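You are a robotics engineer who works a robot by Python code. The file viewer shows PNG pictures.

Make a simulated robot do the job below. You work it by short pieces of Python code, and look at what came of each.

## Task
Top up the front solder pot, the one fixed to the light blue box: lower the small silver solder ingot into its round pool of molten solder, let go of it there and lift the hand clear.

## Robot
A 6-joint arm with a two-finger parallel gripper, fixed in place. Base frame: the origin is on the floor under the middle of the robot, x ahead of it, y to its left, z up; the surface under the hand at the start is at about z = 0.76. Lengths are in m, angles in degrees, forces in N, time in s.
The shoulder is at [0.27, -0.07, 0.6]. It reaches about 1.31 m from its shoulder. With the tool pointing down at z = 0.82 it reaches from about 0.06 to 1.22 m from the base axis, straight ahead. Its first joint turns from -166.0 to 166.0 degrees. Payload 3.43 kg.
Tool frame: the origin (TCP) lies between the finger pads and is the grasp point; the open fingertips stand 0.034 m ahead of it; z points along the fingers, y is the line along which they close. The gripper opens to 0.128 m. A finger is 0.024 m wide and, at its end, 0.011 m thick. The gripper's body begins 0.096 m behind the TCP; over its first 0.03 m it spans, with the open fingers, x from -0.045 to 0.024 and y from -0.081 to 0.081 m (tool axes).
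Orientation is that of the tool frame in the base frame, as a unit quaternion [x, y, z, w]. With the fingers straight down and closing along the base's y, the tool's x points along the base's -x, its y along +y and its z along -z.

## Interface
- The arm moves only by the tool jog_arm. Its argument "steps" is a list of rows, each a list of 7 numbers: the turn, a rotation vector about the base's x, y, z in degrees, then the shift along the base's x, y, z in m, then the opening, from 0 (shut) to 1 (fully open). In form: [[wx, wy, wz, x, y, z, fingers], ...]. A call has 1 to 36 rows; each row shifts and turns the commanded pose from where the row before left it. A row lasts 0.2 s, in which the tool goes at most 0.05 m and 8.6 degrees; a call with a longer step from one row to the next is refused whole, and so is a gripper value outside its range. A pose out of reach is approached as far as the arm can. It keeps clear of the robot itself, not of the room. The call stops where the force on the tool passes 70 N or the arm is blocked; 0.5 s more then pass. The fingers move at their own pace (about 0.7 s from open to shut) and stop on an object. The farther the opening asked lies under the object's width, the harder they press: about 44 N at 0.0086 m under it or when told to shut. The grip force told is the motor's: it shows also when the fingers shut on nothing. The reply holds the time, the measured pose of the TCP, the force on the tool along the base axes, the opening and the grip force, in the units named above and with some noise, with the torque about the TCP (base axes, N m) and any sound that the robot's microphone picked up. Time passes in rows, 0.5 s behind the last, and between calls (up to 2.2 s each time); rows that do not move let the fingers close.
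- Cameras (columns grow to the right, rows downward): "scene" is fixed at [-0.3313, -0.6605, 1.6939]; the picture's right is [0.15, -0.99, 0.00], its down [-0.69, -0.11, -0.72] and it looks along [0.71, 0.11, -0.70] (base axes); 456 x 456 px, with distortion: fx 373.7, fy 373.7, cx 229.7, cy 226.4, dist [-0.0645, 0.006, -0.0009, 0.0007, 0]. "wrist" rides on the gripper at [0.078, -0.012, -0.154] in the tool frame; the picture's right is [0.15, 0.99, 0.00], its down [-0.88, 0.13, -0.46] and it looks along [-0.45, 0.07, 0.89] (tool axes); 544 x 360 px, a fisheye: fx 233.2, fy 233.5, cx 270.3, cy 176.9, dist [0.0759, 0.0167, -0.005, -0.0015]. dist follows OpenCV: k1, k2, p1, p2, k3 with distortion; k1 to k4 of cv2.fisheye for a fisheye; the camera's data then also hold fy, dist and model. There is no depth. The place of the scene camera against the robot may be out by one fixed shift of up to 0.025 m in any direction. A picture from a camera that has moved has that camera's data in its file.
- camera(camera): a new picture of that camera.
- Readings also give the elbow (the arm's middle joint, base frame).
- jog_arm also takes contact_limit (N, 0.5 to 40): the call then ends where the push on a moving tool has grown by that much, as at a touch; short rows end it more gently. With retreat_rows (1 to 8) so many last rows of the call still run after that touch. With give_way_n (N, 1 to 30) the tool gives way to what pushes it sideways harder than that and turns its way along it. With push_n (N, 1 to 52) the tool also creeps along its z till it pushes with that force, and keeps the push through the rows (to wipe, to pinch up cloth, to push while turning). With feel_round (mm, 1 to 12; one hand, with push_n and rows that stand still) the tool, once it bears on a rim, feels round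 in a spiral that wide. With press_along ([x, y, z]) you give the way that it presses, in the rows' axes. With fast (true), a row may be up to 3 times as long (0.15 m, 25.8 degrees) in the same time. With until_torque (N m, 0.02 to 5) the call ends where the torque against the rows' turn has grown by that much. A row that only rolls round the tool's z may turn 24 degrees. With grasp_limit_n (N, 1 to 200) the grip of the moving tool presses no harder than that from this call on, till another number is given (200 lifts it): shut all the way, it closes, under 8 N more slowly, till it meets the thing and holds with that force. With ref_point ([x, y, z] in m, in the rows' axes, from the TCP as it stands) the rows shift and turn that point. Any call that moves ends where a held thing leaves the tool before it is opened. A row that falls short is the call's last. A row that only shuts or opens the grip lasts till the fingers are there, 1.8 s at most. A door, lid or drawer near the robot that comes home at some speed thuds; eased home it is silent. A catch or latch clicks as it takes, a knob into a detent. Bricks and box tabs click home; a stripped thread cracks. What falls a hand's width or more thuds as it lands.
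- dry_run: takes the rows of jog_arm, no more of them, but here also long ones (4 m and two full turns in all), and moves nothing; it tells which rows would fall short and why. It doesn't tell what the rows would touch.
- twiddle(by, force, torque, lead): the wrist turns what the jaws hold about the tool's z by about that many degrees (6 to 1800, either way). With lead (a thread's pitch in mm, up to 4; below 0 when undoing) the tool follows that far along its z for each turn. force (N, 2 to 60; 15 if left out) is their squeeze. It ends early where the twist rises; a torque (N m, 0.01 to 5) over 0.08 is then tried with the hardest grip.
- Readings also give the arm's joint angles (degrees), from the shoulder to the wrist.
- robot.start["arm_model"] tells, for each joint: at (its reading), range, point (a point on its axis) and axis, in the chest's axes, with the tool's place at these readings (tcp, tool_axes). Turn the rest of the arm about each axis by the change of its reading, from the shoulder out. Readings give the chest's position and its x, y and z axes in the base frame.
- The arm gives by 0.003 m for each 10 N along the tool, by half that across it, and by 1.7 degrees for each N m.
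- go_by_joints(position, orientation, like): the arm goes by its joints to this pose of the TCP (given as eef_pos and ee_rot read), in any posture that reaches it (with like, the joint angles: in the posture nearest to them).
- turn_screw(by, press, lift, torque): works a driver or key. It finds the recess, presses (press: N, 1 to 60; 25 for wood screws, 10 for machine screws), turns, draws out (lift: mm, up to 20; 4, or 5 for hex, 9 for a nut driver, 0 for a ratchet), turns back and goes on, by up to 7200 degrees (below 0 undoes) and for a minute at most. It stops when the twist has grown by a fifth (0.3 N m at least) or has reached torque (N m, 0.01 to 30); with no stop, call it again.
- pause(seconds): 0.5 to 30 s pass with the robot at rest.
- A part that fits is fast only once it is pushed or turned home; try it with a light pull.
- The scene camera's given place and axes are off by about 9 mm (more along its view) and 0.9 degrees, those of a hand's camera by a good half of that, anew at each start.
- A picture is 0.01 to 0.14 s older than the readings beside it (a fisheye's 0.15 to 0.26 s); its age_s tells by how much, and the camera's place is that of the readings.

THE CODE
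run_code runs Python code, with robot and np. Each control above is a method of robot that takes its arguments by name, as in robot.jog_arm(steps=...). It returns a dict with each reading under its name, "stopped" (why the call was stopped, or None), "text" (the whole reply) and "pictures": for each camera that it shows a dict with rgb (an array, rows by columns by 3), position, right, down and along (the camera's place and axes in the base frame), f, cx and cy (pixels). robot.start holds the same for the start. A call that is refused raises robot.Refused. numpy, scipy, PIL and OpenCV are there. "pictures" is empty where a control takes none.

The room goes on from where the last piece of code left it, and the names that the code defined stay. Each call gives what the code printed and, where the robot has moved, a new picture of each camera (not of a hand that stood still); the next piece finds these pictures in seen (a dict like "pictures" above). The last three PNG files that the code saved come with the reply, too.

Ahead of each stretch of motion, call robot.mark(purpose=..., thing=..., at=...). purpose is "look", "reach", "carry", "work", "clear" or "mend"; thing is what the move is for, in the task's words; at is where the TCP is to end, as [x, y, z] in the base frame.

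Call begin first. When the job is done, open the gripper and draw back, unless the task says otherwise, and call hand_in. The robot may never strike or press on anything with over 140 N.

Request:
begin()

```text
The code runs in /workdir/runs/start0.
t: 0.0
eef_pos: [0.9933, -0.0383, 0.9255]
ee_rot: [0.0, 1.0, 0.0, -0.001]
wrist_force: [-0.1, -0.3, 0.0]
wrist_torque: [0.04, -0.04, -0.01]
width: 0.1278
finger_force: 0.0
joint angles: [-2.7, 19.6, 0.0, 69.0, 0.0, 91.3, 2.7]
elbow: [0.5039, -0.0594, 1.126]
chest position: [0.2711, 0.0, 0.5987]
chest axes: [[1.0, 0.0, -0.0019], [0.0, 1.0, 0.0006], [0.0019, -0.0006, 1.0]]
at 0 s; pictures: scene, wrist
```

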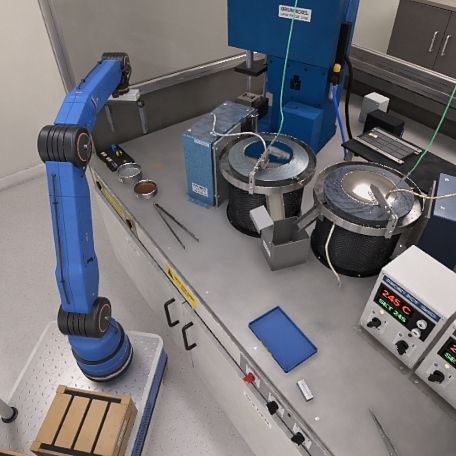

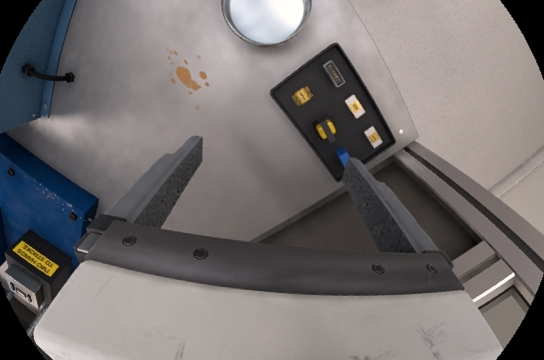

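```python
from PIL import Image
import cv2
print(robot.start.keys())
for k,v in robot.start['pictures'].items():
    print(k,{a:b for a,b in v.items() if a!='rgb'})
print(robot.start['arm_model'])
S=robot.start['pictures']['scene'];W=robot.start['pictures']['wrist']
def crop(p,box,s,name):
    im=Image.fromarray(p['rgb'] if isinstance(p,dict) else p).crop(box)
    im=im.resize((int(im.width*s),int(im.height*s)),Image.BICUBIC); im.save(name)
crop(S,(0,0,456,456),2.5,'a.png')
crop(W,(0,0,544,360),2.5,'b.png')
crop(W,(260,30,410,190),6,'c.png')
```

```text
dict_keys(['stopped', 'text', 't', 'eef_pos', 'ee_rot', 'wrist_force', 'wrist_torque', 'width', 'finger_force', 'joint angles', 'elbow', 'chest position', 'chest axes', 'pictures', 'arm_model'])
scene {'position': array([-0.3313, -0.6605,  1.6939]), 'right': array([ 0.1533, -0.9882,  0.    ]), 'down': array([-0.6886, -0.1068, -0.7173]), 'along': array([ 0.7088,  0.11  , -0.6968]), 'f': 373.7, 'cx': 229.7, 'cy': 226.4, 'fy': 373.7, 'dist': array([-0.0645,  0.006 , -0.0009,  0.0007,  0.    ]), 'model': 'radial', 'age_s': 0.093}
wrist {'position': array([ 0.9138, -0.0488,  1.0798]), 'right': array([-1.467e-01,  9.892e-01, -1.000e-04]), 'down': array([0.8806, 0.1307, 0.4554]), 'along': array([ 0.4505,  0.0667, -0.8903]), 'f': 233.2, 'cx': 270.3, 'cy': 176.9, 'fy': 233.5, 'dist': array([ 0.0759,  0.0167, -0.005 , -0.0015]), 'model': 'fisheye', 'age_s': 0.192}
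{'at': [-2.69, 19.64, 0.0, 69.01, -0.01, 91.29, 2.69], 'range': [[-164.0, 164.0], [-84.0, 118.0], [0.0, 0.0], [2.0, 147.0], [-164.0, 164.0], [-115.0, 115.0], [-172.0, 172.0]], 'point': [[-0.0008, -0.0697, -0.1632], [-0.0012, -0.0696, 0.0018], [0.0562, -0.0668, 0.1636], [0.2322, -0.0583, 0.5262], [0.3869, -0.051, 0.5751], [0.718, -0.0354, 0.5835], [0.7182, -0.0355, 0.5135]], 'axis': [[0.0019, -0.0006, -1.0], [-0.0469, 0.9989, -0.0007], [0.0, 0.0, 0.0], [-0.0469, 0.9989, -0.0007], [0.9986, 0.0469, 0.0254], [-0.0469, 0.9989, -0.0008], [0.003, -0.0007, -1.0]], 'slides': [False, False, False, False, False, False, False], 'tcp': [0.7187, -0.0356, 0.3325], 'tool_axes': [[-1.0, 0.0, -0.003], [0.0, 1.0, -0.0007], [0.003, -0.0007, -1.0]]}
at 0 s; pictures: a.png, b.png, c.png
```

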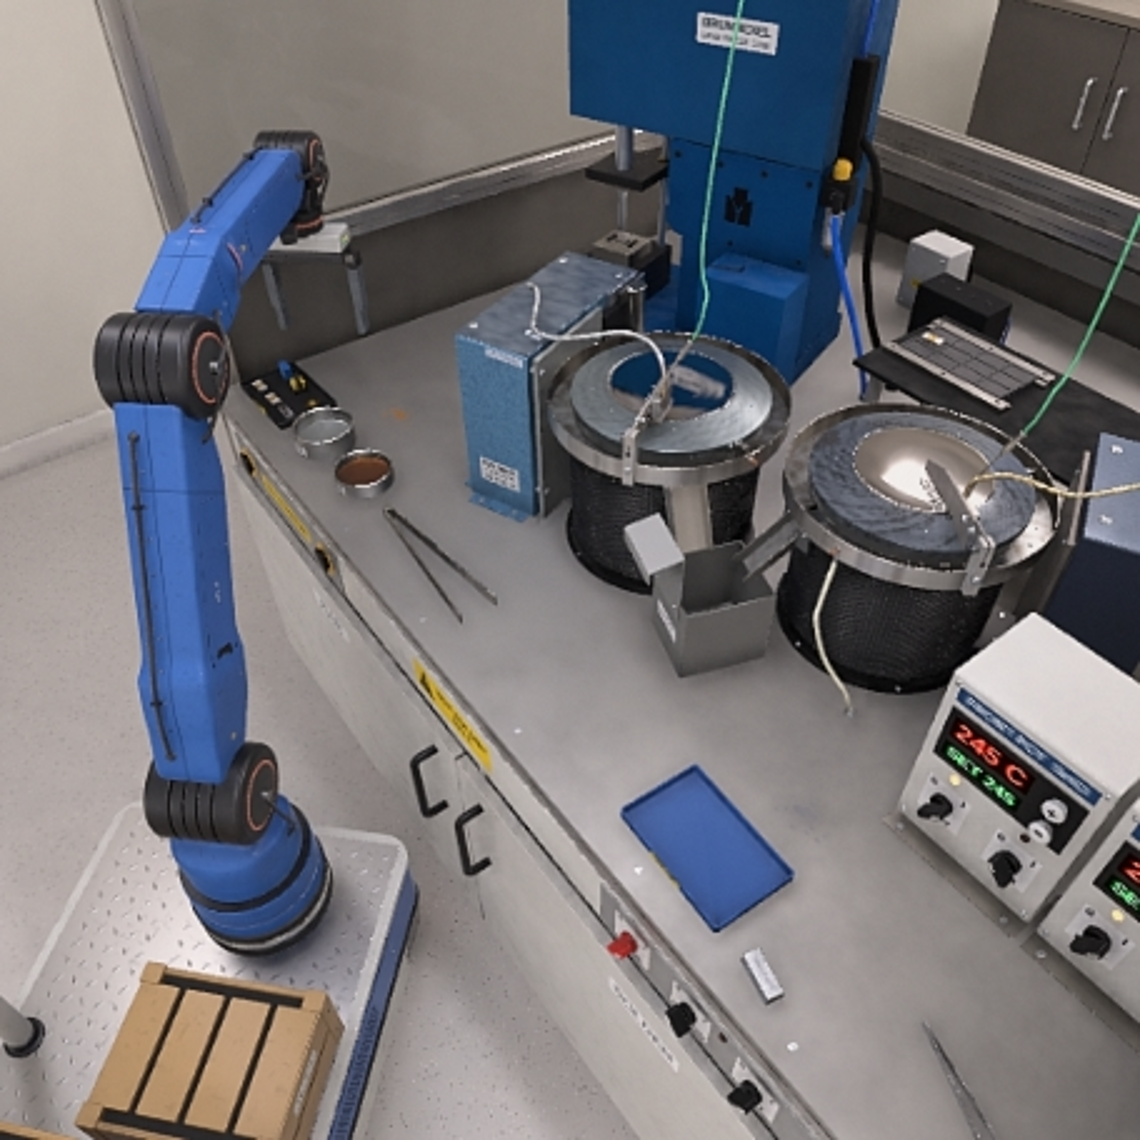

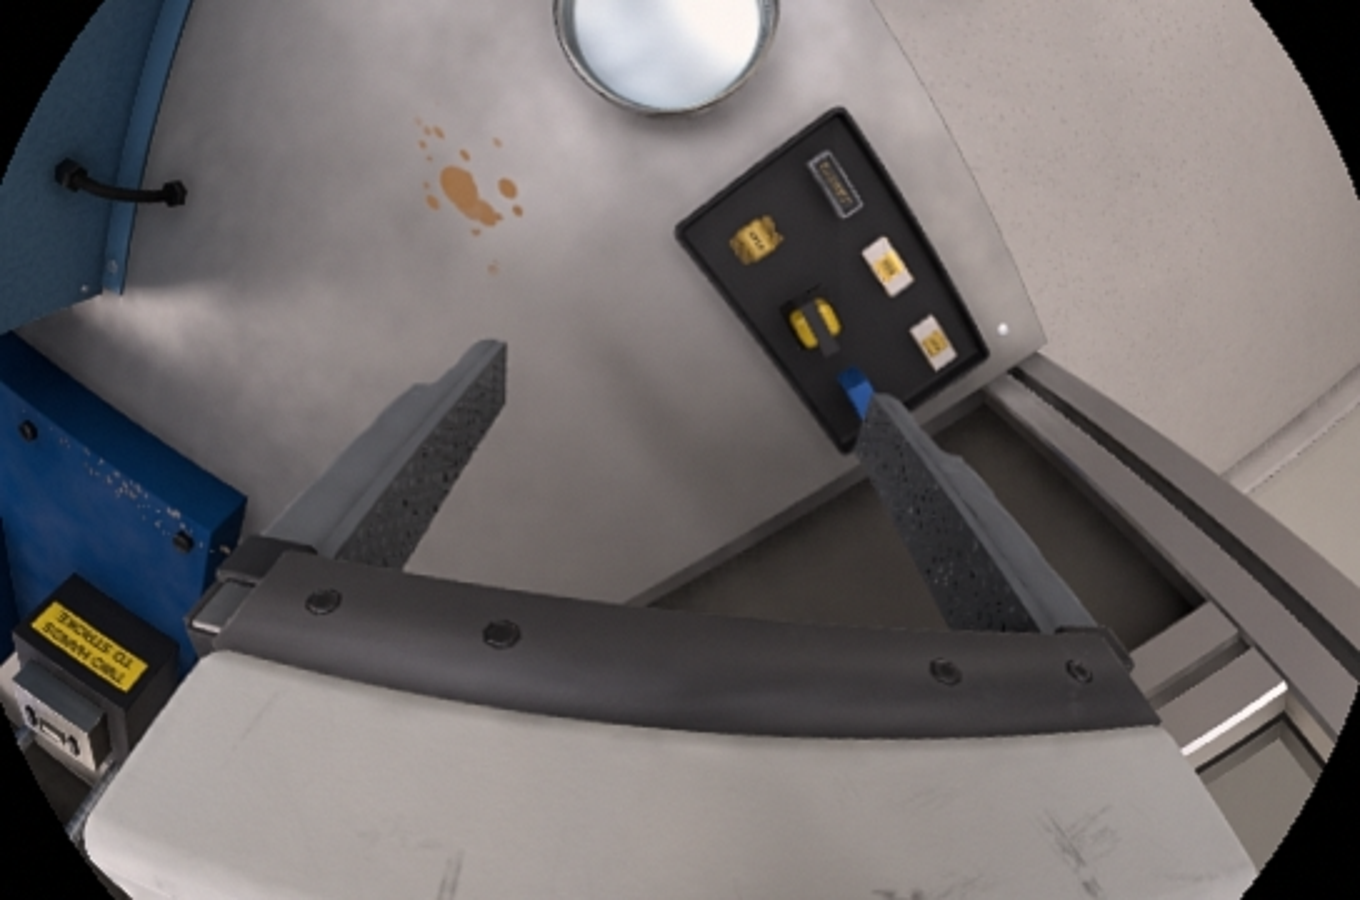

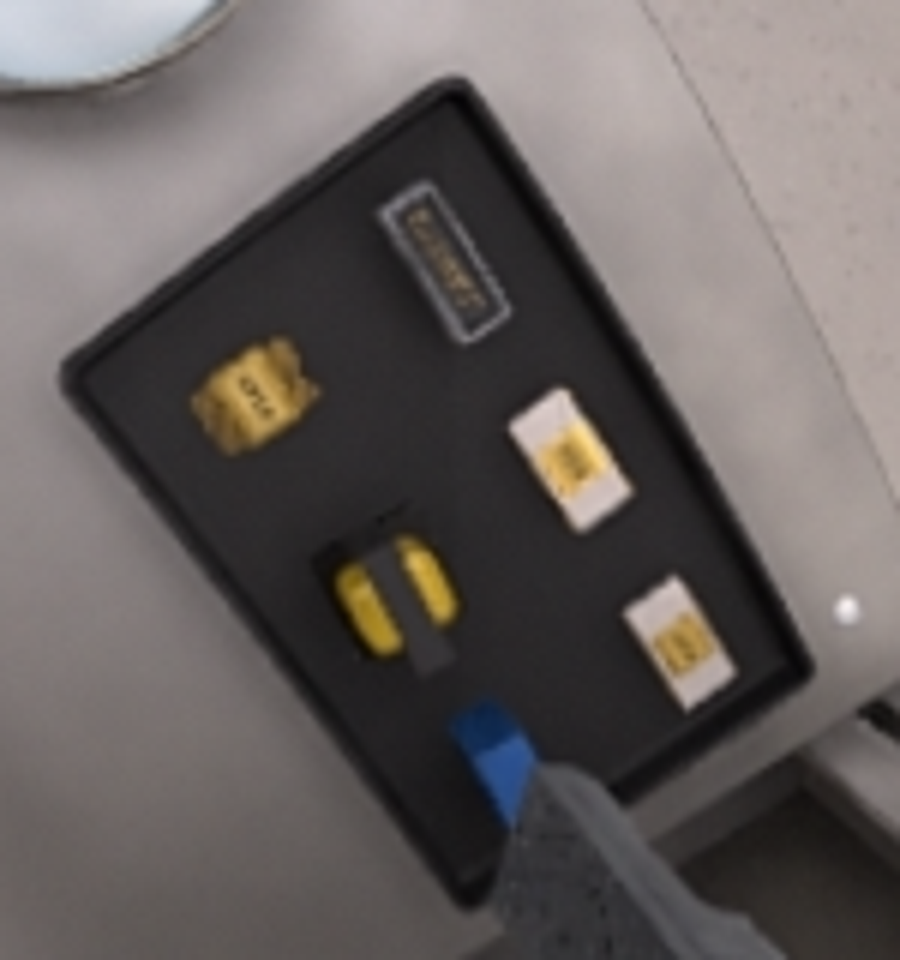

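```python
ims=[]
for i in range(8):
    r=robot.camera(camera='scene'); ims.append(r['pictures']['scene']['rgb'].astype(float))
print(r['text'])
SA=np.mean(ims,0).round().astype(np.uint8)
def K(p): return np.array([[p['f'],0,p['cx']],[0,p.get('fy',p['f']),p['cy']],[0,0,1.]])
def RC(p): return np.array([p['right'],p['down'],p['along']]).T
def ray(p,uv):
    a=np.array(uv,float).reshape(1,1,2)
    if p['model']=='fisheye': n=cv2.fisheye.undistortPoints(a,K(p),np.array(p['dist']))
    else: n=cv2.undistortPoints(a,K(p),np.array(p['dist']))
    d=RC(p)@np.array([*n.ravel(),1.]); return d/np.linalg.norm(d)
def hit(p,uv,z):
    d=ray(p,uv);o=np.array(p['position']); return o+d*(z-o[2])/d[2]
def proj(p,X):
    X=np.array(X,float).reshape(-1,3); c=(X-p['position'])@RC(p)
    if p['model']=='fisheye': u,_=cv2.fisheye.projectPoints(c.reshape(-1,1,3),np.zeros(3),np.zeros(3),K(p),np.array(p['dist']))
    else: u,_=cv2.projectPoints(c.reshape(-1,1,3),np.zeros(3),np.zeros(3),K(p),np.array(p['dist']))
    return u.reshape(-1,2)
def tri(obs):
    A=np.zeros((3,3));b=np.zeros(3)
    for p,uv in obs:
        d=ray(p,uv);M=np.eye(3)-np.outer(d,d);A+=M;b+=M@p['position']
    X=np.linalg.solve(A,b)
    return X,[np.round(proj(p,X)[0]-uv,1) for p,uv in obs]
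np.set_printoptions(precision=4,suppress=True)
crop(SA,(280,365,330,415),18,'a.png')
crop(SA,(175,90,335,250),7,'b.png')
crop(SA,(300,140,456,296),7,'c.png')
print(hit(S,(305,389),0.77))
for z in (.85,.9,.95): print(hit(S,(268,153),z))
print(tri([(S,(159.5,165)),(W,(186,78))]))
print(hit(S,(159.5,165),.76),hit(W,(186,78),.76))
print(proj(S,[[.9933,-.0383+.069,.9255-.034],[.9933,-.0383-.069,.9255-.034]]))
```

```text
taken
[ 0.0657 -0.7874  0.77  ]
[ 0.9752 -0.6157  0.85  ]
[ 0.8978 -0.6183  0.9   ]
[ 0.8204 -0.621   0.95  ]
(array([ 0.9427, -0.1571,  0.7656]), [array([ 0.2, -0.1]), array([ 0.6, -0.3])])
[ 0.9495 -0.1536  0.76  ] [ 0.9438 -0.1598  0.76  ]
[[116.9464 129.9072]
 [147.9378 132.1855]]
at 0 s; pictures: a.png, b.png, c.png
```

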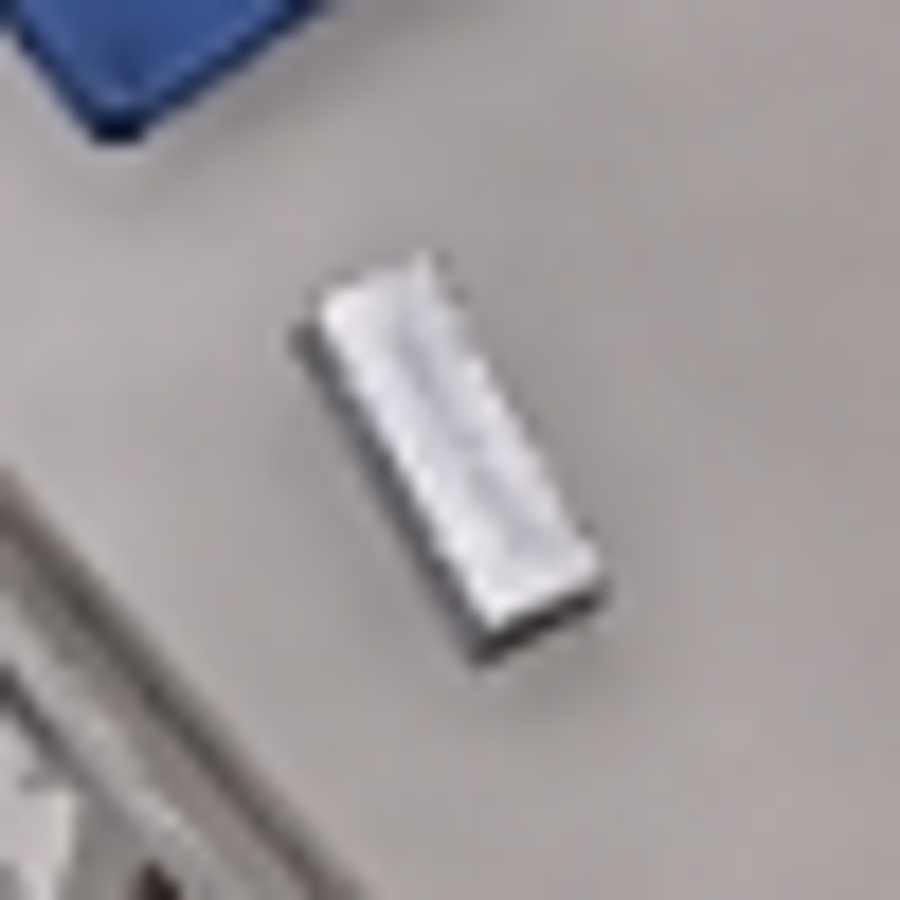

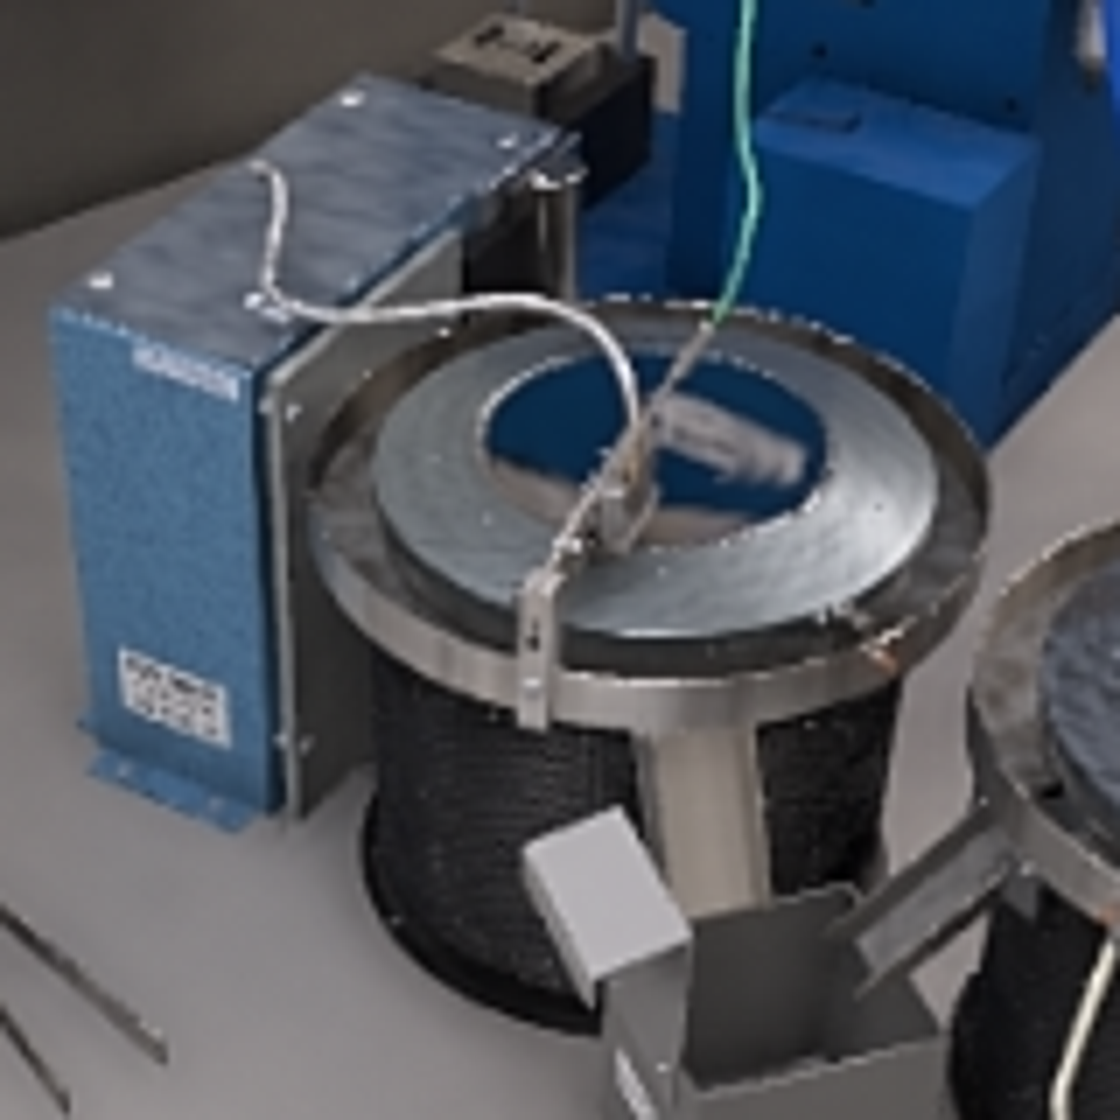

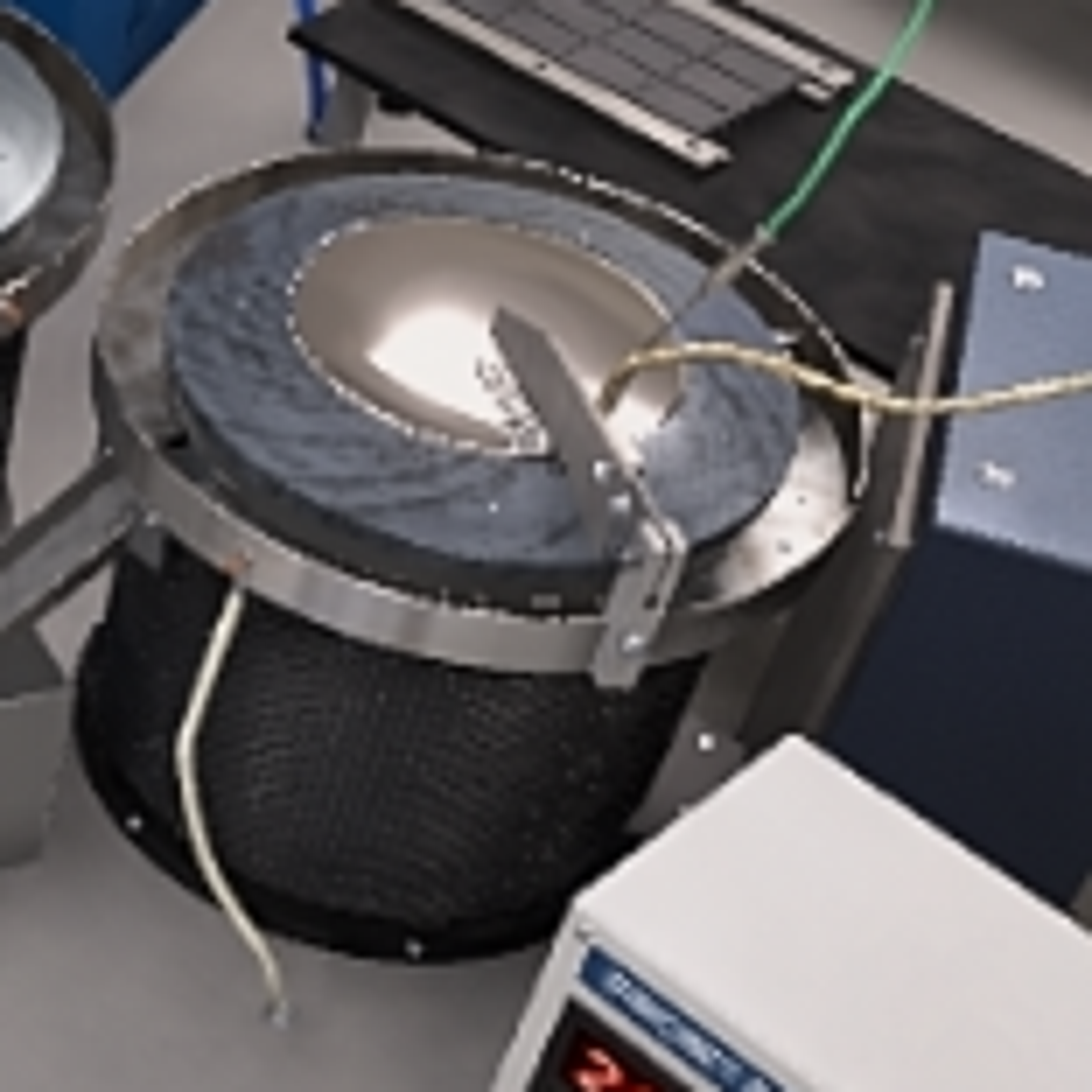

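```python
def px(box,s,pts): return [(box[0]+(u)/s-.5,box[1]+(v)/s-.5) for u,v in pts]
c=px((280,365),18,[(315,297),(428,252),(602,570),(490,628)])
P=np.array([hit(S,u,.772) for u in c]);print(P,P.mean(0))
print(np.linalg.norm(P-np.roll(P,1,0),axis=1))
ax=(P[0]+P[1]-P[2]-P[3]);print(np.degrees(np.arctan2(ax[1],ax[0])))
def circ(P):
    A=np.c_[2*P[:,:2],np.ones(len(P))];b=(P[:,:2]**2).sum(1);s=np.linalg.lstsq(A,b,rcond=None)[0]
    r=np.sqrt(s[2]+s[0]**2+s[1]**2);return s[:2],r,np.abs(np.linalg.norm(P[:,:2]-s[:2],axis=1)-r).max()
B=(175,90)
base=px(B,7,[(366,810),(360,860),(375,925),(420,978),(500,1020),(580,1036),(888,860)])
print('base',circ(np.array([hit(S,u,.762) for u in base])))
pool=px(B,7,[(482,432),(500,390),(560,360),(660,350),(760,370),(815,408),(830,450),(808,502),(750,535),(670,547),(560,526),(500,482)])
top=px(B,7,[(375,470),(400,400),(470,350),(760,328),(870,380),(938,480),(900,560),(800,618),(650,638),(480,597),(400,535)])
for z in (.88,.9,.92,.94,.96):
    print(z,circ(np.array([hit(S,u,z) for u in pool])),circ(np.array([hit(S,u,z) for u in top])))
# box: vertical edge
b0=hit(S,px(B,7,[(270,815)])[0],.76);print(b0)
for z in (.94,.96,.98,1.0): print(z,[hit(S,u,z) for u in px(B,7,[(255,370),(50,305),(360,75),(570,130)])])
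# bench edge
for u in [(92,172),(196,310),(330,452)]: print(hit(S,u,.76))
```

```text
[[ 0.0824 -0.7669  0.772 ]
 [ 0.0912 -0.7823  0.772 ]
 [ 0.0497 -0.8068  0.772 ]
 [ 0.0396 -0.7918  0.772 ]] [ 0.0657 -0.7869  0.772 ]
[0.0495 0.0178 0.0482 0.018 ]
30.361928806067688
base (array([ 0.715 , -0.6251]), np.float64(0.14134573463884467), np.float64(0.0028010321330058374))
0.88 (array([ 0.9316, -0.6178]), np.float64(0.09967831488455318), np.float64(0.0021952464955333623)) (array([ 0.9101, -0.6191]), np.float64(0.15767111119654584), np.float64(0.004825681209010335))
0.9 (array([ 0.9006, -0.6189]), np.float64(0.09722891532970707), np.float64(0.0021413026081888026)) (array([ 0.8796, -0.6201]), np.float64(0.1537966521426929), np.float64(0.004707099535364551))
0.92 (array([ 0.8695, -0.6199]), np.float64(0.09477951577485721), np.float64(0.002087358720841981)) (array([ 0.8491, -0.6211]), np.float64(0.14992219308884275), np.float64(0.0045885178617158795))
0.94 (array([ 0.8385, -0.621 ]), np.float64(0.09233011622000874), np.float64(0.002033414833496311)) (array([ 0.8186, -0.6221]), np.float64(0.14604773403498722), np.float64(0.004469936188073953))
0.96 (array([ 0.8075, -0.622 ]), np.float64(0.08988071666516237), np.float64(0.0019794709461538745)) (array([ 0.7881, -0.6231]), np.float64(0.14217327498113233), np.float64(0.0043513545144295285))
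[ 0.7194 -0.4335  0.76  ]
0.94 [array([ 0.8754, -0.4013,  0.94  ]), array([ 0.9257, -0.2746,  0.94  ]), array([ 1.2351, -0.4002,  0.94  ]), array([ 1.1801, -0.5409,  0.94  ])]
0.96 [array([ 0.8434, -0.4082,  0.96  ]), array([ 0.8923, -0.2849,  0.96  ]), array([ 1.1936, -0.4071,  0.96  ]), array([ 1.14  , -0.5441,  0.96  ])]
0.98 [array([ 0.8114, -0.4151,  0.98  ]), array([ 0.859 , -0.2951,  0.98  ]), array([ 1.152, -0.414,  0.98 ]), array([ 1.0999, -0.5472,  0.98  ])]
1.0 [array([ 0.7794, -0.422 ,  1.    ]), array([ 0.8256, -0.3053,  1.    ]), array([ 1.1105, -0.4209,  1.    ]), array([ 1.0598, -0.5504,  1.    ])]
[0.8577 0.1193 0.76  ]
[ 0.2566 -0.4694  0.76  ]
[-0.0678 -0.8479  0.76  ]
at 0 s; pictures: none, as the robot has not moved
```

```python
from scipy.spatial.transform import Rotation as Rot, Slerp
from scipy.interpolate import CubicSpline
R0=Rot.from_quat([0,1,0,0])
def ori(yaw,tilt=0):
    # tilt>0: fingers swing toward the tool's +x (camera side)
    return Rot.from_euler('z',yaw,degrees=True)*R0*Rot.from_euler('y',tilt,degrees=True)
def rows_for(pts,Ra,Rb,ga,gb,vmax=.045,wmax=7.5,ramp=3,nmin=3):
    pts=np.array(pts,float)
    d=np.r_[0,np.cumsum(np.linalg.norm(np.diff(pts,axis=0),axis=1))]
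    cs=CubicSpline(d,pts,bc_type='natural');tt=np.linspace(0,d[-1],600);Q=cs(tt)
    L=np.r_[0,np.cumsum(np.linalg.norm(np.diff(Q,axis=0),axis=1))]
    rv=(Rb*Ra.inv()).as_rotvec(degrees=True)
    n=nmin
    while True:
        w=np.array([min(1,(i+.6)/ramp,(n-i-.4)/ramp) for i in range(n)]);w/=w.sum()
        if w.max()*L[-1]<=vmax and w.max()*np.linalg.norm(rv)<=wmax:break
        n+=1
    s=np.r_[0,np.cumsum(w)]
    P=cs(np.interp(s*L[-1],L,tt))
    return [[*map(float,rv*w[i]),*map(float,P[i+1]-P[i]),float(np.clip(ga+(gb-ga)*s[i+1],0,1))] for i in range(n)],P
p0=np.array(robot.start['eef_pos']);Rs=Rot.from_quat(robot.start['ee_rot'])
camT=Rs.inv().apply(W['position']-p0);camR=Rs.inv().as_matrix()@RC(W)
def wcam(p,R):
    M=R.as_matrix()@camR
    return dict(W,position=np.array(p)+R.apply(camT),right=M[:,0],down=M[:,1],along=M[:,2])
M1=np.array([.60,-.39,1.17]);RM=ori(13,5)
rows1,P=rows_for([p0,(.78,-.19,1.10),M1],Rs,RM,1,.7)
print(len(rows1),P)
print(proj(wcam(M1,RM),[[.715,-.625,1.02],[.8,-.625,1.02],[.63,-.625,1.02],[.715,-.71,1.02],[.8,-.65,1.15],[.8,-.65,1.25]]))
rows2,P2=rows_for([M1,(.33,-.61,1.08),(.10,-.767,.89)],RM,ori(30.4,22),.7,.4)
print(robot.dry_run(steps=rows1)['text'])
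print(len(rows2))
print(robot.dry_run(steps=[[*np.sum(rows1,0)[:6].tolist(),.7]]+rows2)['text'])
```

```text
17 [[ 0.9933 -0.0383  0.9255]
 [ 0.9877 -0.0417  0.9307]
 [ 0.9727 -0.0509  0.9445]
 [ 0.9484 -0.0659  0.9669]
 [ 0.9202 -0.0838  0.9922]
 [ 0.892  -0.1024  1.0169]
 [ 0.8636 -0.1222  1.0405]
 [ 0.8352 -0.1435  1.0627]
 [ 0.8067 -0.1665  1.083 ]
 [ 0.7783 -0.1915  1.101 ]
 [ 0.7503 -0.2186  1.1163]
 [ 0.7227 -0.2473  1.1292]
 [ 0.6954 -0.2772  1.1401]
 [ 0.6686 -0.308   1.1495]
 [ 0.6421 -0.3393  1.1579]
 [ 0.6193 -0.3667  1.1645]
 [ 0.6053 -0.3836  1.1685]
 [ 0.6    -0.39    1.17  ]]
[[102.6307 154.7704]
 [ 99.7928 199.2474]
 [109.5982 102.1543]
 [ 62.8582 138.674 ]
 [ 32.9968 236.575 ]
 [-24.0746 286.6237]]
would fall short: row 14, 16 (row 14: joint 5 at its end (1 is at the shoulder); short by 0.042 m and 1.0 degrees; no clear posture reaches the last pose from here; it does with the tool turned by [-15.0, -3.0, 1.0] degrees about the base axes)
19
would fall short: row 1, 2, 3, 4 (row 1: joint 5 at its end (1 is at the shoulder); short by 0.047 m and 1.0 degrees; another posture of the arm reaches the last pose)
at 0 s; pictures: scene, wrist
```

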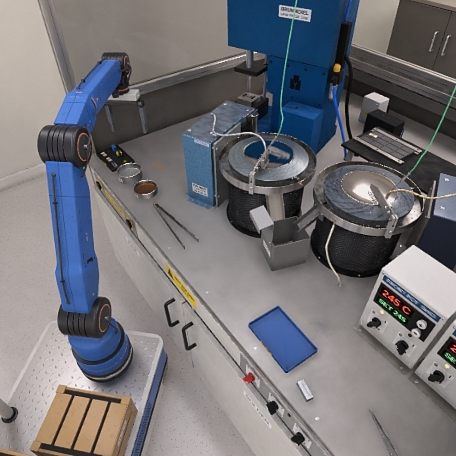

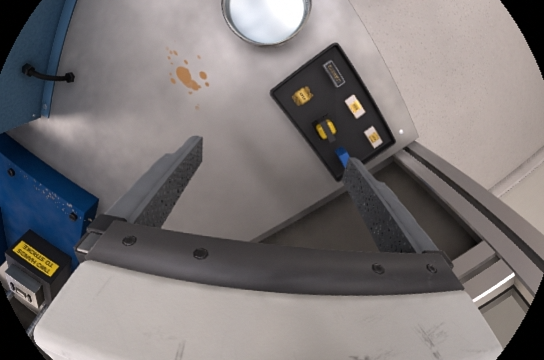

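```python
from scipy.optimize import least_squares
AM=robot.start['arm_model'];CP=np.array(robot.start['chest position']);CA=np.array(robot.start['chest axes']).T
def fk(q,full=False):
    R=np.eye(3);t=np.zeros(3);pts=[]
    for i in range(7):
        a=np.array(AM['axis'][i]);p=np.array(AM['point'][i]);pts.append(CP+CA@(R@p+t))
        if i==2: continue
        Ri=Rot.from_rotvec(a/np.linalg.norm(a)*np.radians(q[i]-AM['at'][i])).as_matrix()
        t=t+R@(p-Ri@p);R=R@Ri
    p=CP+CA@(R@np.array(AM['tcp'])+t);M=Rot.from_matrix(CA@R@np.array(AM['tool_axes']).T)
    return (p,M,np.array(pts)) if full else (p,M)
def ik(p,R,q0=None):
    q0=np.array(AM['at'] if q0 is None else q0,float)
    def f(x):
        a,b=fk(np.insert(x,2,0));return np.r_[(a-p)*3,(b*R.inv()).as_rotvec()]
    s=least_squares(f,np.delete(q0,2));return np.insert(s.x,2,0).round(1)
print(fk(AM['at'])[0])
for p,R in [((.6,-.39,1.17),ori(13,5)),((.6,-.39,1.10),ori(13,0)),((.55,-.45,1.10),ori(13,0)),((.55,-.45,1.10),ori(15,5)),((.55,-.47,1.12),Rot.from_euler('x',-10,degrees=True)*ori(15,0)),((.72,-.65,1.075),ori(90)),((.72,-.65,1.16),ori(90)),((.6,-.75,1.16),ori(90)),((.066,-.787,.8),ori(30,22))]:
    print(p,ik(np.array(p),R))
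```

```text
[ 0.9904 -0.0358  0.9298]
(0.6, -0.39, 1.17) [ 41.9   0.5   0.   64.4  -4.6 117.9 -57. ]
(0.6, -0.39, 1.1) [ 44.1  -4.2   0.   78.3  -0.  105.9 -57.1]
(0.55, -0.45, 1.1) [ 53.6  -2.9   0.   77.   -0.  105.9 -66.6]
(0.55, -0.45, 1.1) [ 51.2  -2.1   0.   76.3  -4.8 107.8 -67.6]
(0.55, -0.47, 1.12) [ 51.9  -4.1   0.   76.2  -6.3  99.9 -68.4]
(0.72, -0.65, 1.075) [  52.2   28.     0.    37.7   -0.   114.3 -142.2]
(0.72, -0.65, 1.16) [  52.2   37.3    0.     9.7   -0.   130.8 -142.2]
(0.6, -0.75, 1.16) [  64.1   38.     0.     9.7   -0.   129.  -154.1]
(0.066, -0.787, 0.8) [ 100.4   16.2    0.    91.4  -19.4   59.2 -122.3]
at 0 s; pictures: none, as the robot has not moved
```

```python
M1=np.array([.585,-.425,1.135]);RM=Rot.from_euler('x',-9,degrees=True)*ori(13,0)
print(ik(M1,RM))
rows1,P=rows_for([p0,(.78,-.20,1.09),M1],Rs,RM,1,.7)
d=robot.dry_run(steps=rows1)['text'];print(d)
if 'would fall short: row' not in d:
    robot.mark(purpose='reach',thing='small silver solder ingot',at=[.066,-.787,.798])
    r=robot.jog_arm(steps=rows1);print(r['text'])
def snap(cam,n=4):
    ps=[robot.camera(camera=cam)['pictures'][cam] for i in range(n)]
    return dict(ps[-1],rgb=np.mean([p['rgb'] for p in ps],0).round().astype(np.uint8))
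```

```text
[ 45.1  -4.2   0.   74.2  -6.5 103.4 -60. ]
every row is in reach
t: 4.5
eef_pos: [0.5824, -0.4231, 1.1378]
ee_rot: [-0.113, 0.99, -0.078, -0.008]
wrist_force: [-0.1, -0.5, -0.3]
wrist_torque: [-0.01, 0.02, -0.02]
width: 0.0895
finger_force: 0.1
joint angles: [45.0, -4.5, 0.0, 74.0, -6.6, 103.9, -59.9]
elbow: [0.2692, -0.0661, 1.1725]
joints allow a turn about the tool's z of: [230.0, -110.0]
chest position: [0.2707, -0.0004, 0.5988]
chest axes: [[1.0, 0.0, -0.0013], [0.0, 1.0, 0.0013], [0.0013, -0.0013, 1.0]]
at 5 s; pictures: scene, wrist
```

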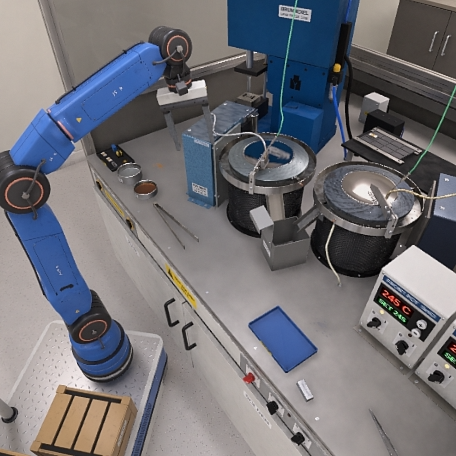

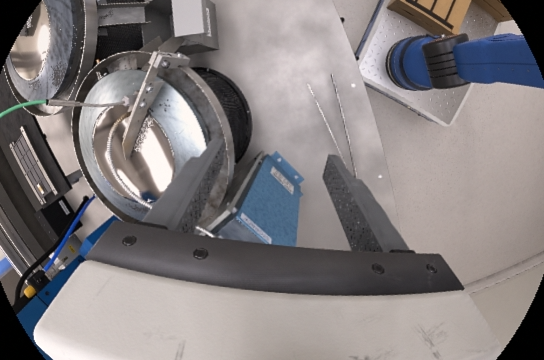

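```python
W1=snap('wrist');S1=snap('scene')
print({a:b for a,b in W1.items() if a!='rgb'})
crop(W1,(0,20,260,250),5,'a.png')
crop(W1,(80,40,200,215),8,'b.png')
crop(SA,(235,125,305,200),16,'c.png')
```

```text
{'position': array([ 0.5094, -0.4267,  1.2935]), 'right': array([-0.364 ,  0.9196, -0.1478]), 'down': array([0.8287, 0.3922, 0.3992]), 'along': array([ 0.4251,  0.0228, -0.9049]), 'f': 233.2, 'cx': 270.3, 'cy': 176.9, 'fy': 233.5, 'dist': array([ 0.0759,  0.0167, -0.005 , -0.0015]), 'model': 'fisheye', 'age_s': 0.213}
at 5 s; pictures: a.png, b.png, c.png
```

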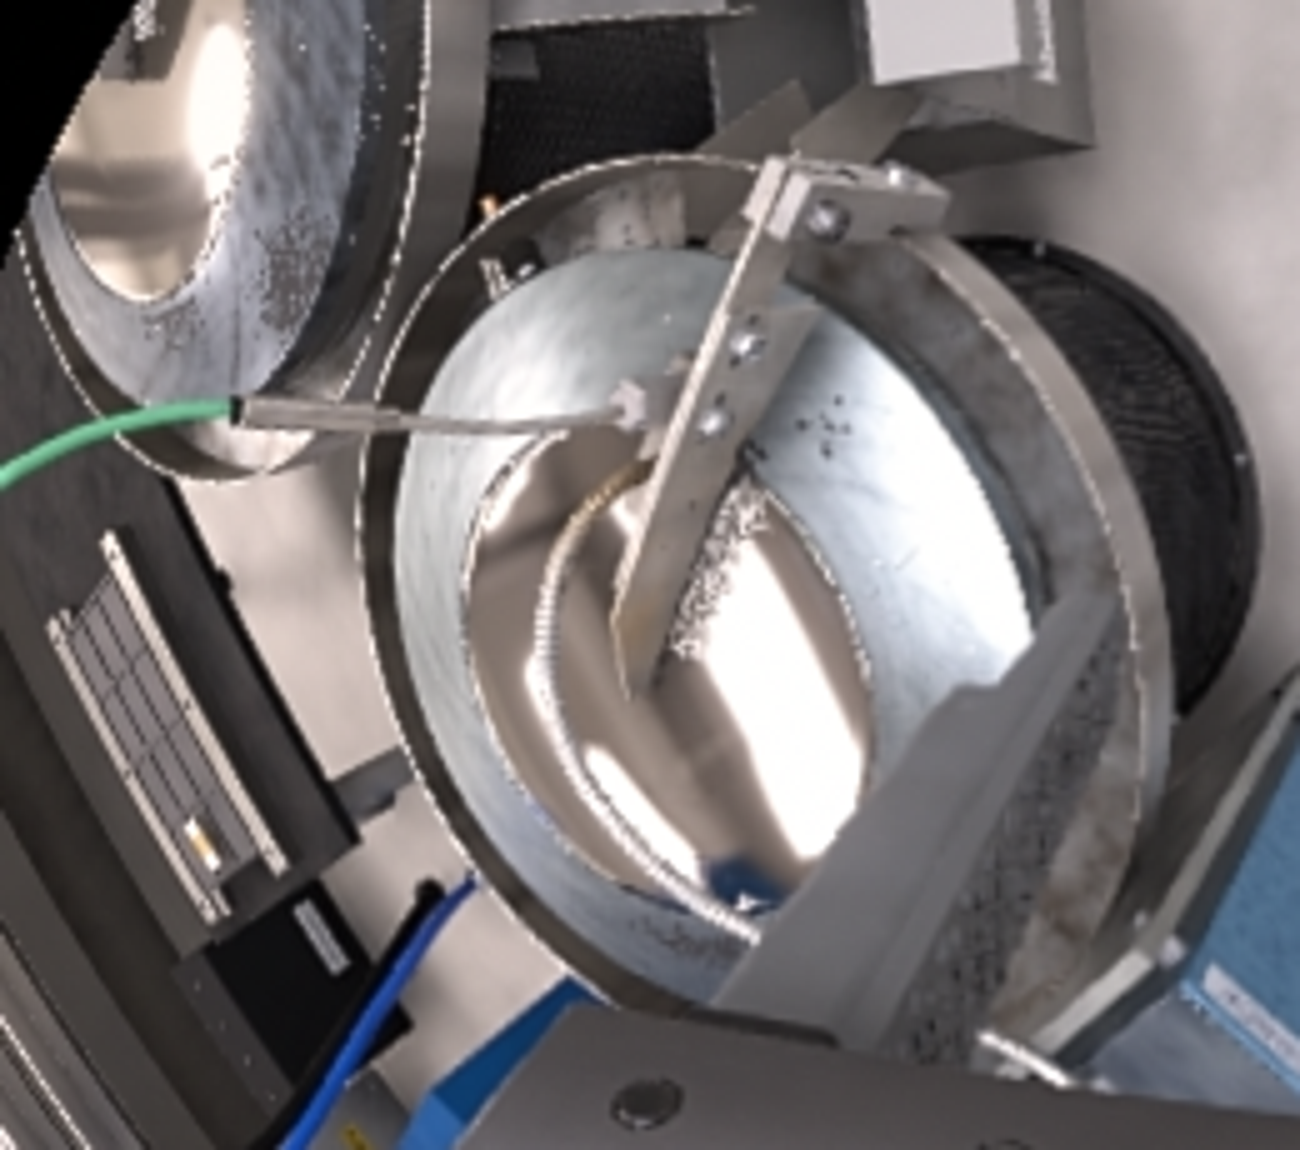

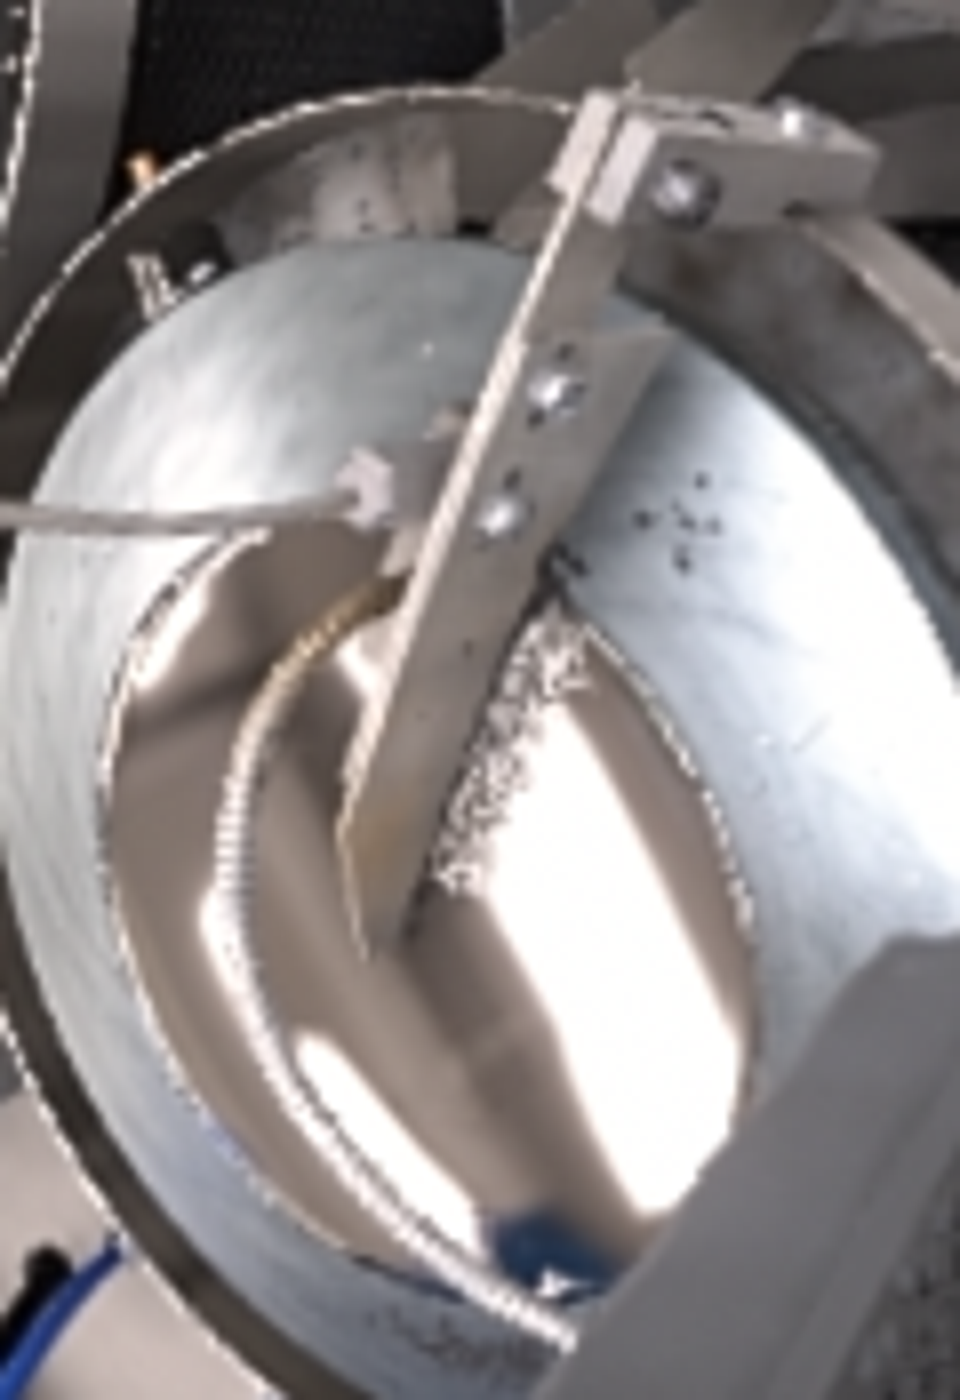

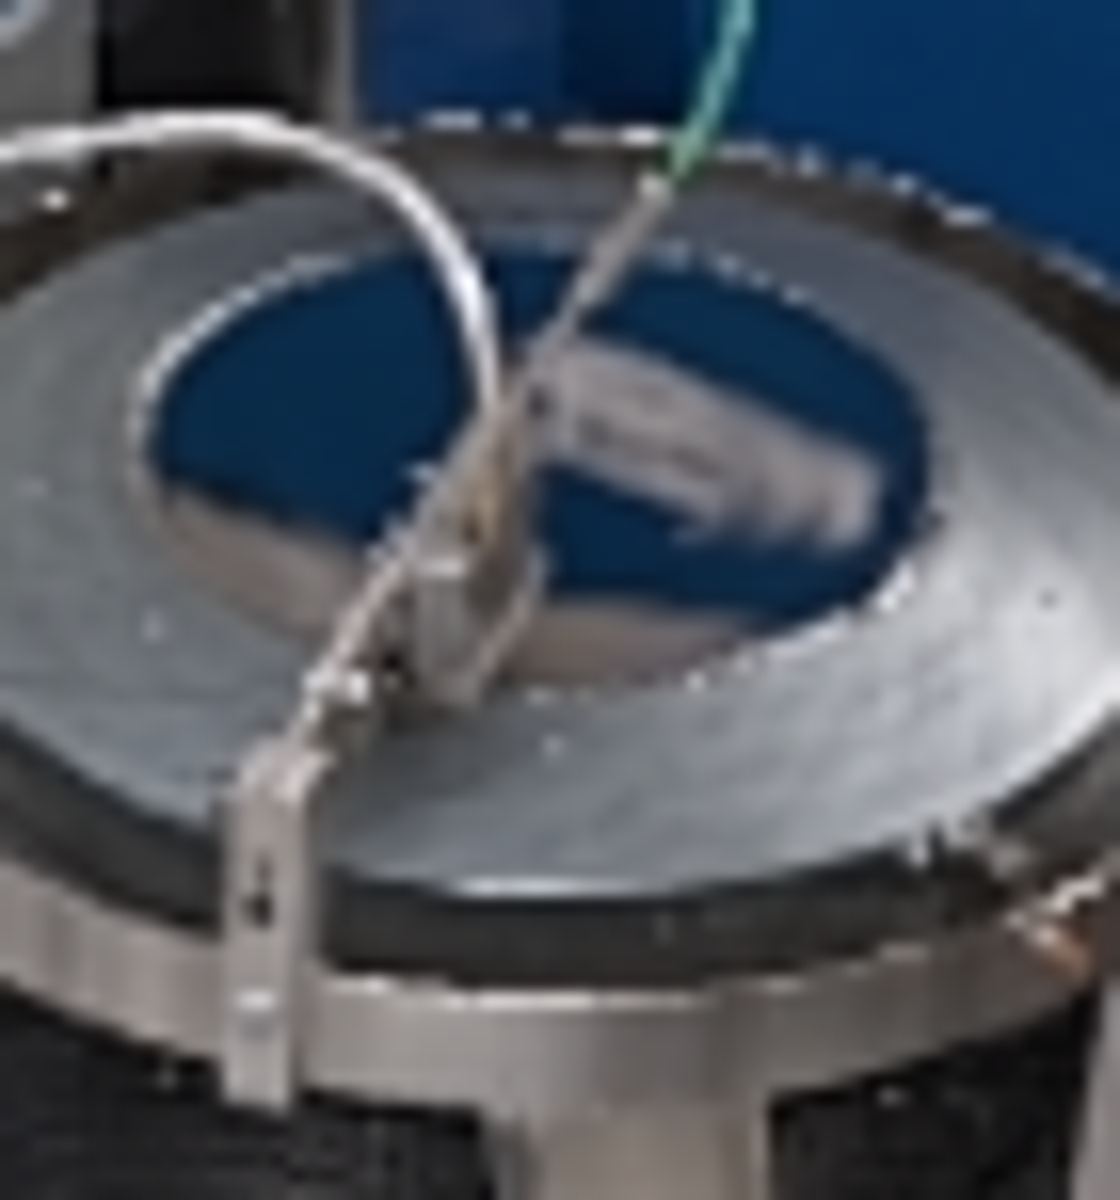

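```python
wa=lambda *p:px((0,20),5,p); wb=lambda *p:px((80,40),8,p); sc=lambda *p:px((235,125),16,p); sb=lambda *p:px((175,90),7,p)
pairs={'probe top':(wa((237,410)),sc((662,180))),'nut':(wb((365,490)),sc((437,565))),'post top':(wb((600,150)),sc((280,775))),'post screw':(wb((795,120)),sc((258,1010))),'speck':(wb((428,347)),sc((552,742))),'orange':(wb((142,160)),sc((1075,965))),'blade top':(wb((345,830)),sc((530,365))),'plate':(wa((1160,950)),sb((272,380)))}
for k,(a,b) in pairs.items(): print(k,tri([(W1,a[0]),(S,b[0])]))
poolW1=wb((250,535),(180,590),(125,680),(105,800),(118,940),(165,1065),(240,1175),(330,1250),(420,1290),(752,1060),(750,930),(705,795),(640,680),(590,625))
poolS=sc((135,440),(165,360),(240,295),(330,260),(520,238),(680,255),(800,300),(890,370),(932,460),(905,575),(820,635),(700,680),(580,695),(300,640),(190,555))
topW1=wa((640,250),(560,265),(480,320),(425,410),(398,520),(400,630),(430,750),(490,860),(570,950),(830,305),(920,395),(990,500),(1025,600))
for z in (1.0,1.01,1.02,1.03,1.04):
    print(z,circ(np.array([hit(W1,u,z) for u in poolW1])),circ(np.array([hit(S,u,z) for u in poolS])))
for z in (1.0,1.01,1.02):
    print(z,circ(np.array([hit(W1,u,z) for u in topW1])),circ(np.array([hit(S,u,z) for u in top])))
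def dens(p,n=300):
    p=np.array(p);d=np.r_[0,np.cumsum(np.linalg.norm(np.diff(p,axis=0),axis=1))];return CubicSpline(d,p)(np.linspace(0,d[-1],n))
def curve(wp,sp):
    out=[]
    for a in wp:
        c=[tri([(W1,a),(S,b)]) for b in dens(sp,150)]
        e=np.array([np.linalg.norm(x[1]) for x in c]);i=e.argmin();print(c[i][0],e[i].round(1),i);out.append(c[i][0])
    return np.array(out)
print('white')
white=curve(wb((390,595),(320,635),(265,700),(235,800),(232,900),(255,1020),(320,1140),(430,1255),(565,1340))+wa((990,1040),(1060,1085)),sc((475,540),(490,450),(480,340),(440,240),(370,170),(220,122),(0,155))+sb((330,315),(275,295),(275,230),(262,165)))
print('green')
green=curve(wa((600,415),(480,425),(380,418),(237,410),(160,414),(80,435),(0,475)),sc((440,560),(470,470),(540,360),(590,290),(662,180),(720,80))+sb((752,200),(740,120),(748,0))+[(287,60),(292,25),(296,0)])
```

```text
probe top (array([ 0.5974, -0.6459,  1.1504]), [array([-1.7,  1. ]), array([-0.3,  0.6])])
nut (array([ 0.5987, -0.612 ,  1.0678]), [array([-0.1,  0. ]), array([-0.,  0.])])
post top (array([ 0.5427, -0.5897,  1.0582]), [array([ 0.1, -0. ]), array([ 0., -0.])])
post screw (array([ 0.5352, -0.5882,  1.0103]), [array([-0.1,  0. ]), array([-0.,  0.])])
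speck (array([ 0.5867, -0.634 ,  1.0358]), [array([-2.6,  0.9]), array([-0.9,  0.9])])
orange (array([ 0.5788, -0.7367,  1.0037]), [array([-0.9,  0.4]), array([-0.3,  0.4])])
blade top (array([ 0.6627, -0.6195,  1.064 ]), [array([-5.5,  2.7]), array([-1.6,  2.1])])
plate (array([ 0.6853, -0.4494,  1.0539]), [array([-0.4,  0.1]), array([-0.2,  0.1])])
1.0 (array([ 0.7152, -0.6452]), np.float64(0.08763526501343546), np.float64(0.0018159590938188336)) (array([ 0.7445, -0.6236]), np.float64(0.08526401800068702), np.float64(0.0024218534543202913))
1.01 (array([ 0.7082, -0.6378]), np.float64(0.08464939567737487), np.float64(0.001754086552289369)) (array([ 0.729 , -0.6242]), np.float64(0.08403525278955397), np.float64(0.0023869514013717813))
1.02 (array([ 0.7012, -0.6303]), np.float64(0.08166352634130825), np.float64(0.0016922140107670652)) (array([ 0.7135, -0.6247]), np.float64(0.08280648757841459), np.float64(0.0023520493484153054))
1.03 (array([ 0.6942, -0.6229]), np.float64(0.07867765700524833), np.float64(0.001630341469237781)) (array([ 0.698 , -0.6252]), np.float64(0.08157772236727745), np.float64(0.0023171472954628958))
1.04 (array([ 0.6872, -0.6154]), np.float64(0.07569178766918268), np.float64(0.001568468927713229)) (array([ 0.6824, -0.6258]), np.float64(0.08034895715614504), np.float64(0.0022822452425147466))
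1.0 (array([ 0.712 , -0.6343]), np.float64(0.13769232417886418), np.float64(0.0029027438338602995)) (array([ 0.7271, -0.6252]), np.float64(0.13442435687343066), np.float64(0.004114191167134074))
1.01 (array([ 0.7051, -0.6272]), np.float64(0.1330009332358019), np.float64(0.002803842851445665)) (array([ 0.7118, -0.6257]), np.float64(0.1324871273464999), np.float64(0.004054900330315525))
1.02 (array([ 0.6982, -0.6202]), np.float64(0.1283095422927412), np.float64(0.0027049418690319182)) (array([ 0.6966, -0.6262]), np.float64(0.1305498978195763), np.float64(0.003995609493489982))
white
[ 0.5427 -0.484   1.2207] 0.0 139
[ 0.6244 -0.6187  1.0655] 0.0 4
[ 0.6323 -0.6185  1.0771] 0.0 12
[ 0.6453 -0.6153  1.0854] 0.0 20
[ 0.619  -0.5617  1.1439] 0.1 62
[ 0.6761 -0.6035  1.0909] 0.1 33
[ 0.7014 -0.5982  1.0803] 0.1 36
[ 0.6922 -0.5596  1.1018] 0.1 59
[ 0.8206 -0.6083  0.9716] 0.2 18
[ 0.7253 -0.4821  1.0665] 0.0 98
[ 0.7345 -0.4612  1.0616] 0.1 107
green
[ 0.6002 -0.6135  1.0757] 0.1 2
[ 0.6013 -0.6235  1.1032] 0.0 10
[ 0.5995 -0.6332  1.123 ] 0.5 16
[ 0.5967 -0.6452  1.1495] 0.7 24
[ 0.5964 -0.6509  1.1626] 0.1 28
[ 0.5992 -0.6563  1.1768] 0.4 33
[ 0.6036 -0.6587  1.1916] 0.1 38
at 5 s; pictures: none, as the robot has not moved
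```

```python
crop(S1,(140,20,240,160),8,'a.png')
crop(W1,(0,70,70,150),12,'b.png')
g=SA.astype(float);gm=(g[...,1]-np.maximum(g[...,0],g[...,2]*.85))
for (u0,u1,vs) in [(270,305,range(2,136,12)),(400,456,range(90,175,10))]:
    for v in vs:
        u=u0+gm[v,u0:u1].argmax();d=ray(S,(u,v));o=S['position']
        rr=.93 if u0<300 else 1.0
        print((u,v),round(np.degrees(np.arctan2(d[1],d[0])),2),o+d*rr/np.hypot(*d[:2]))
print('blade tip',hit(W1,wb((370,960))[0],1.03),hit(W1,wb((345,830))[0],1.06))
```

```text
(np.int64(296), 2) -0.18 [ 0.5987 -0.6635  1.4889]
(np.int64(293), 14) 0.06 [ 0.5987 -0.6595  1.4642]
(np.int64(291), 26) 0.17 [ 0.5987 -0.6577  1.4387]
(np.int64(289), 38) 0.29 [ 0.5987 -0.6559  1.4122]
(np.int64(287), 50) 0.41 [ 0.5987 -0.6539  1.3847]
(np.int64(285), 62) 0.53 [ 0.5987 -0.6519  1.3561]
(np.int64(284), 74) 0.51 [ 0.5987 -0.6523  1.3265]
(np.int64(282), 86) 0.63 [ 0.5986 -0.6502  1.2955]
(np.int64(281), 98) 0.61 [ 0.5986 -0.6506  1.2633]
(np.int64(281), 110) 0.42 [ 0.5987 -0.6536  1.2299]
(np.int64(281), 122) 0.23 [ 0.5987 -0.6568  1.195 ]
(np.int64(278), 134) 0.53 [ 0.5987 -0.6519  1.1577]
(np.int64(454), 90) -23.47 [ 0.586  -1.0587  1.3252]
(np.int64(450), 100) -23.48 [ 0.5859 -1.0589  1.2998]
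(np.int64(445), 110) -23.36 [ 0.5867 -1.057   1.2729]
(np.int64(441), 120) -23.37 [ 0.5866 -1.0572  1.2455]
(np.int64(436), 130) -23.26 [ 0.5874 -1.0554  1.2164]
(np.int64(432), 140) -23.27 [ 0.5873 -1.0556  1.1869]
(np.int64(426), 150) -23.02 [ 0.5891 -1.0515  1.1546]
(np.int64(419), 160) -22.62 [ 0.5918 -1.0451  1.1199]
(np.int64(411), 170) -22.06 [ 0.5955 -1.0361  1.0825]
blade tip [ 0.7007 -0.6292  1.03  ] [ 0.6578 -0.6139  1.06  ]
at 5 s; pictures: a.png, b.png
```

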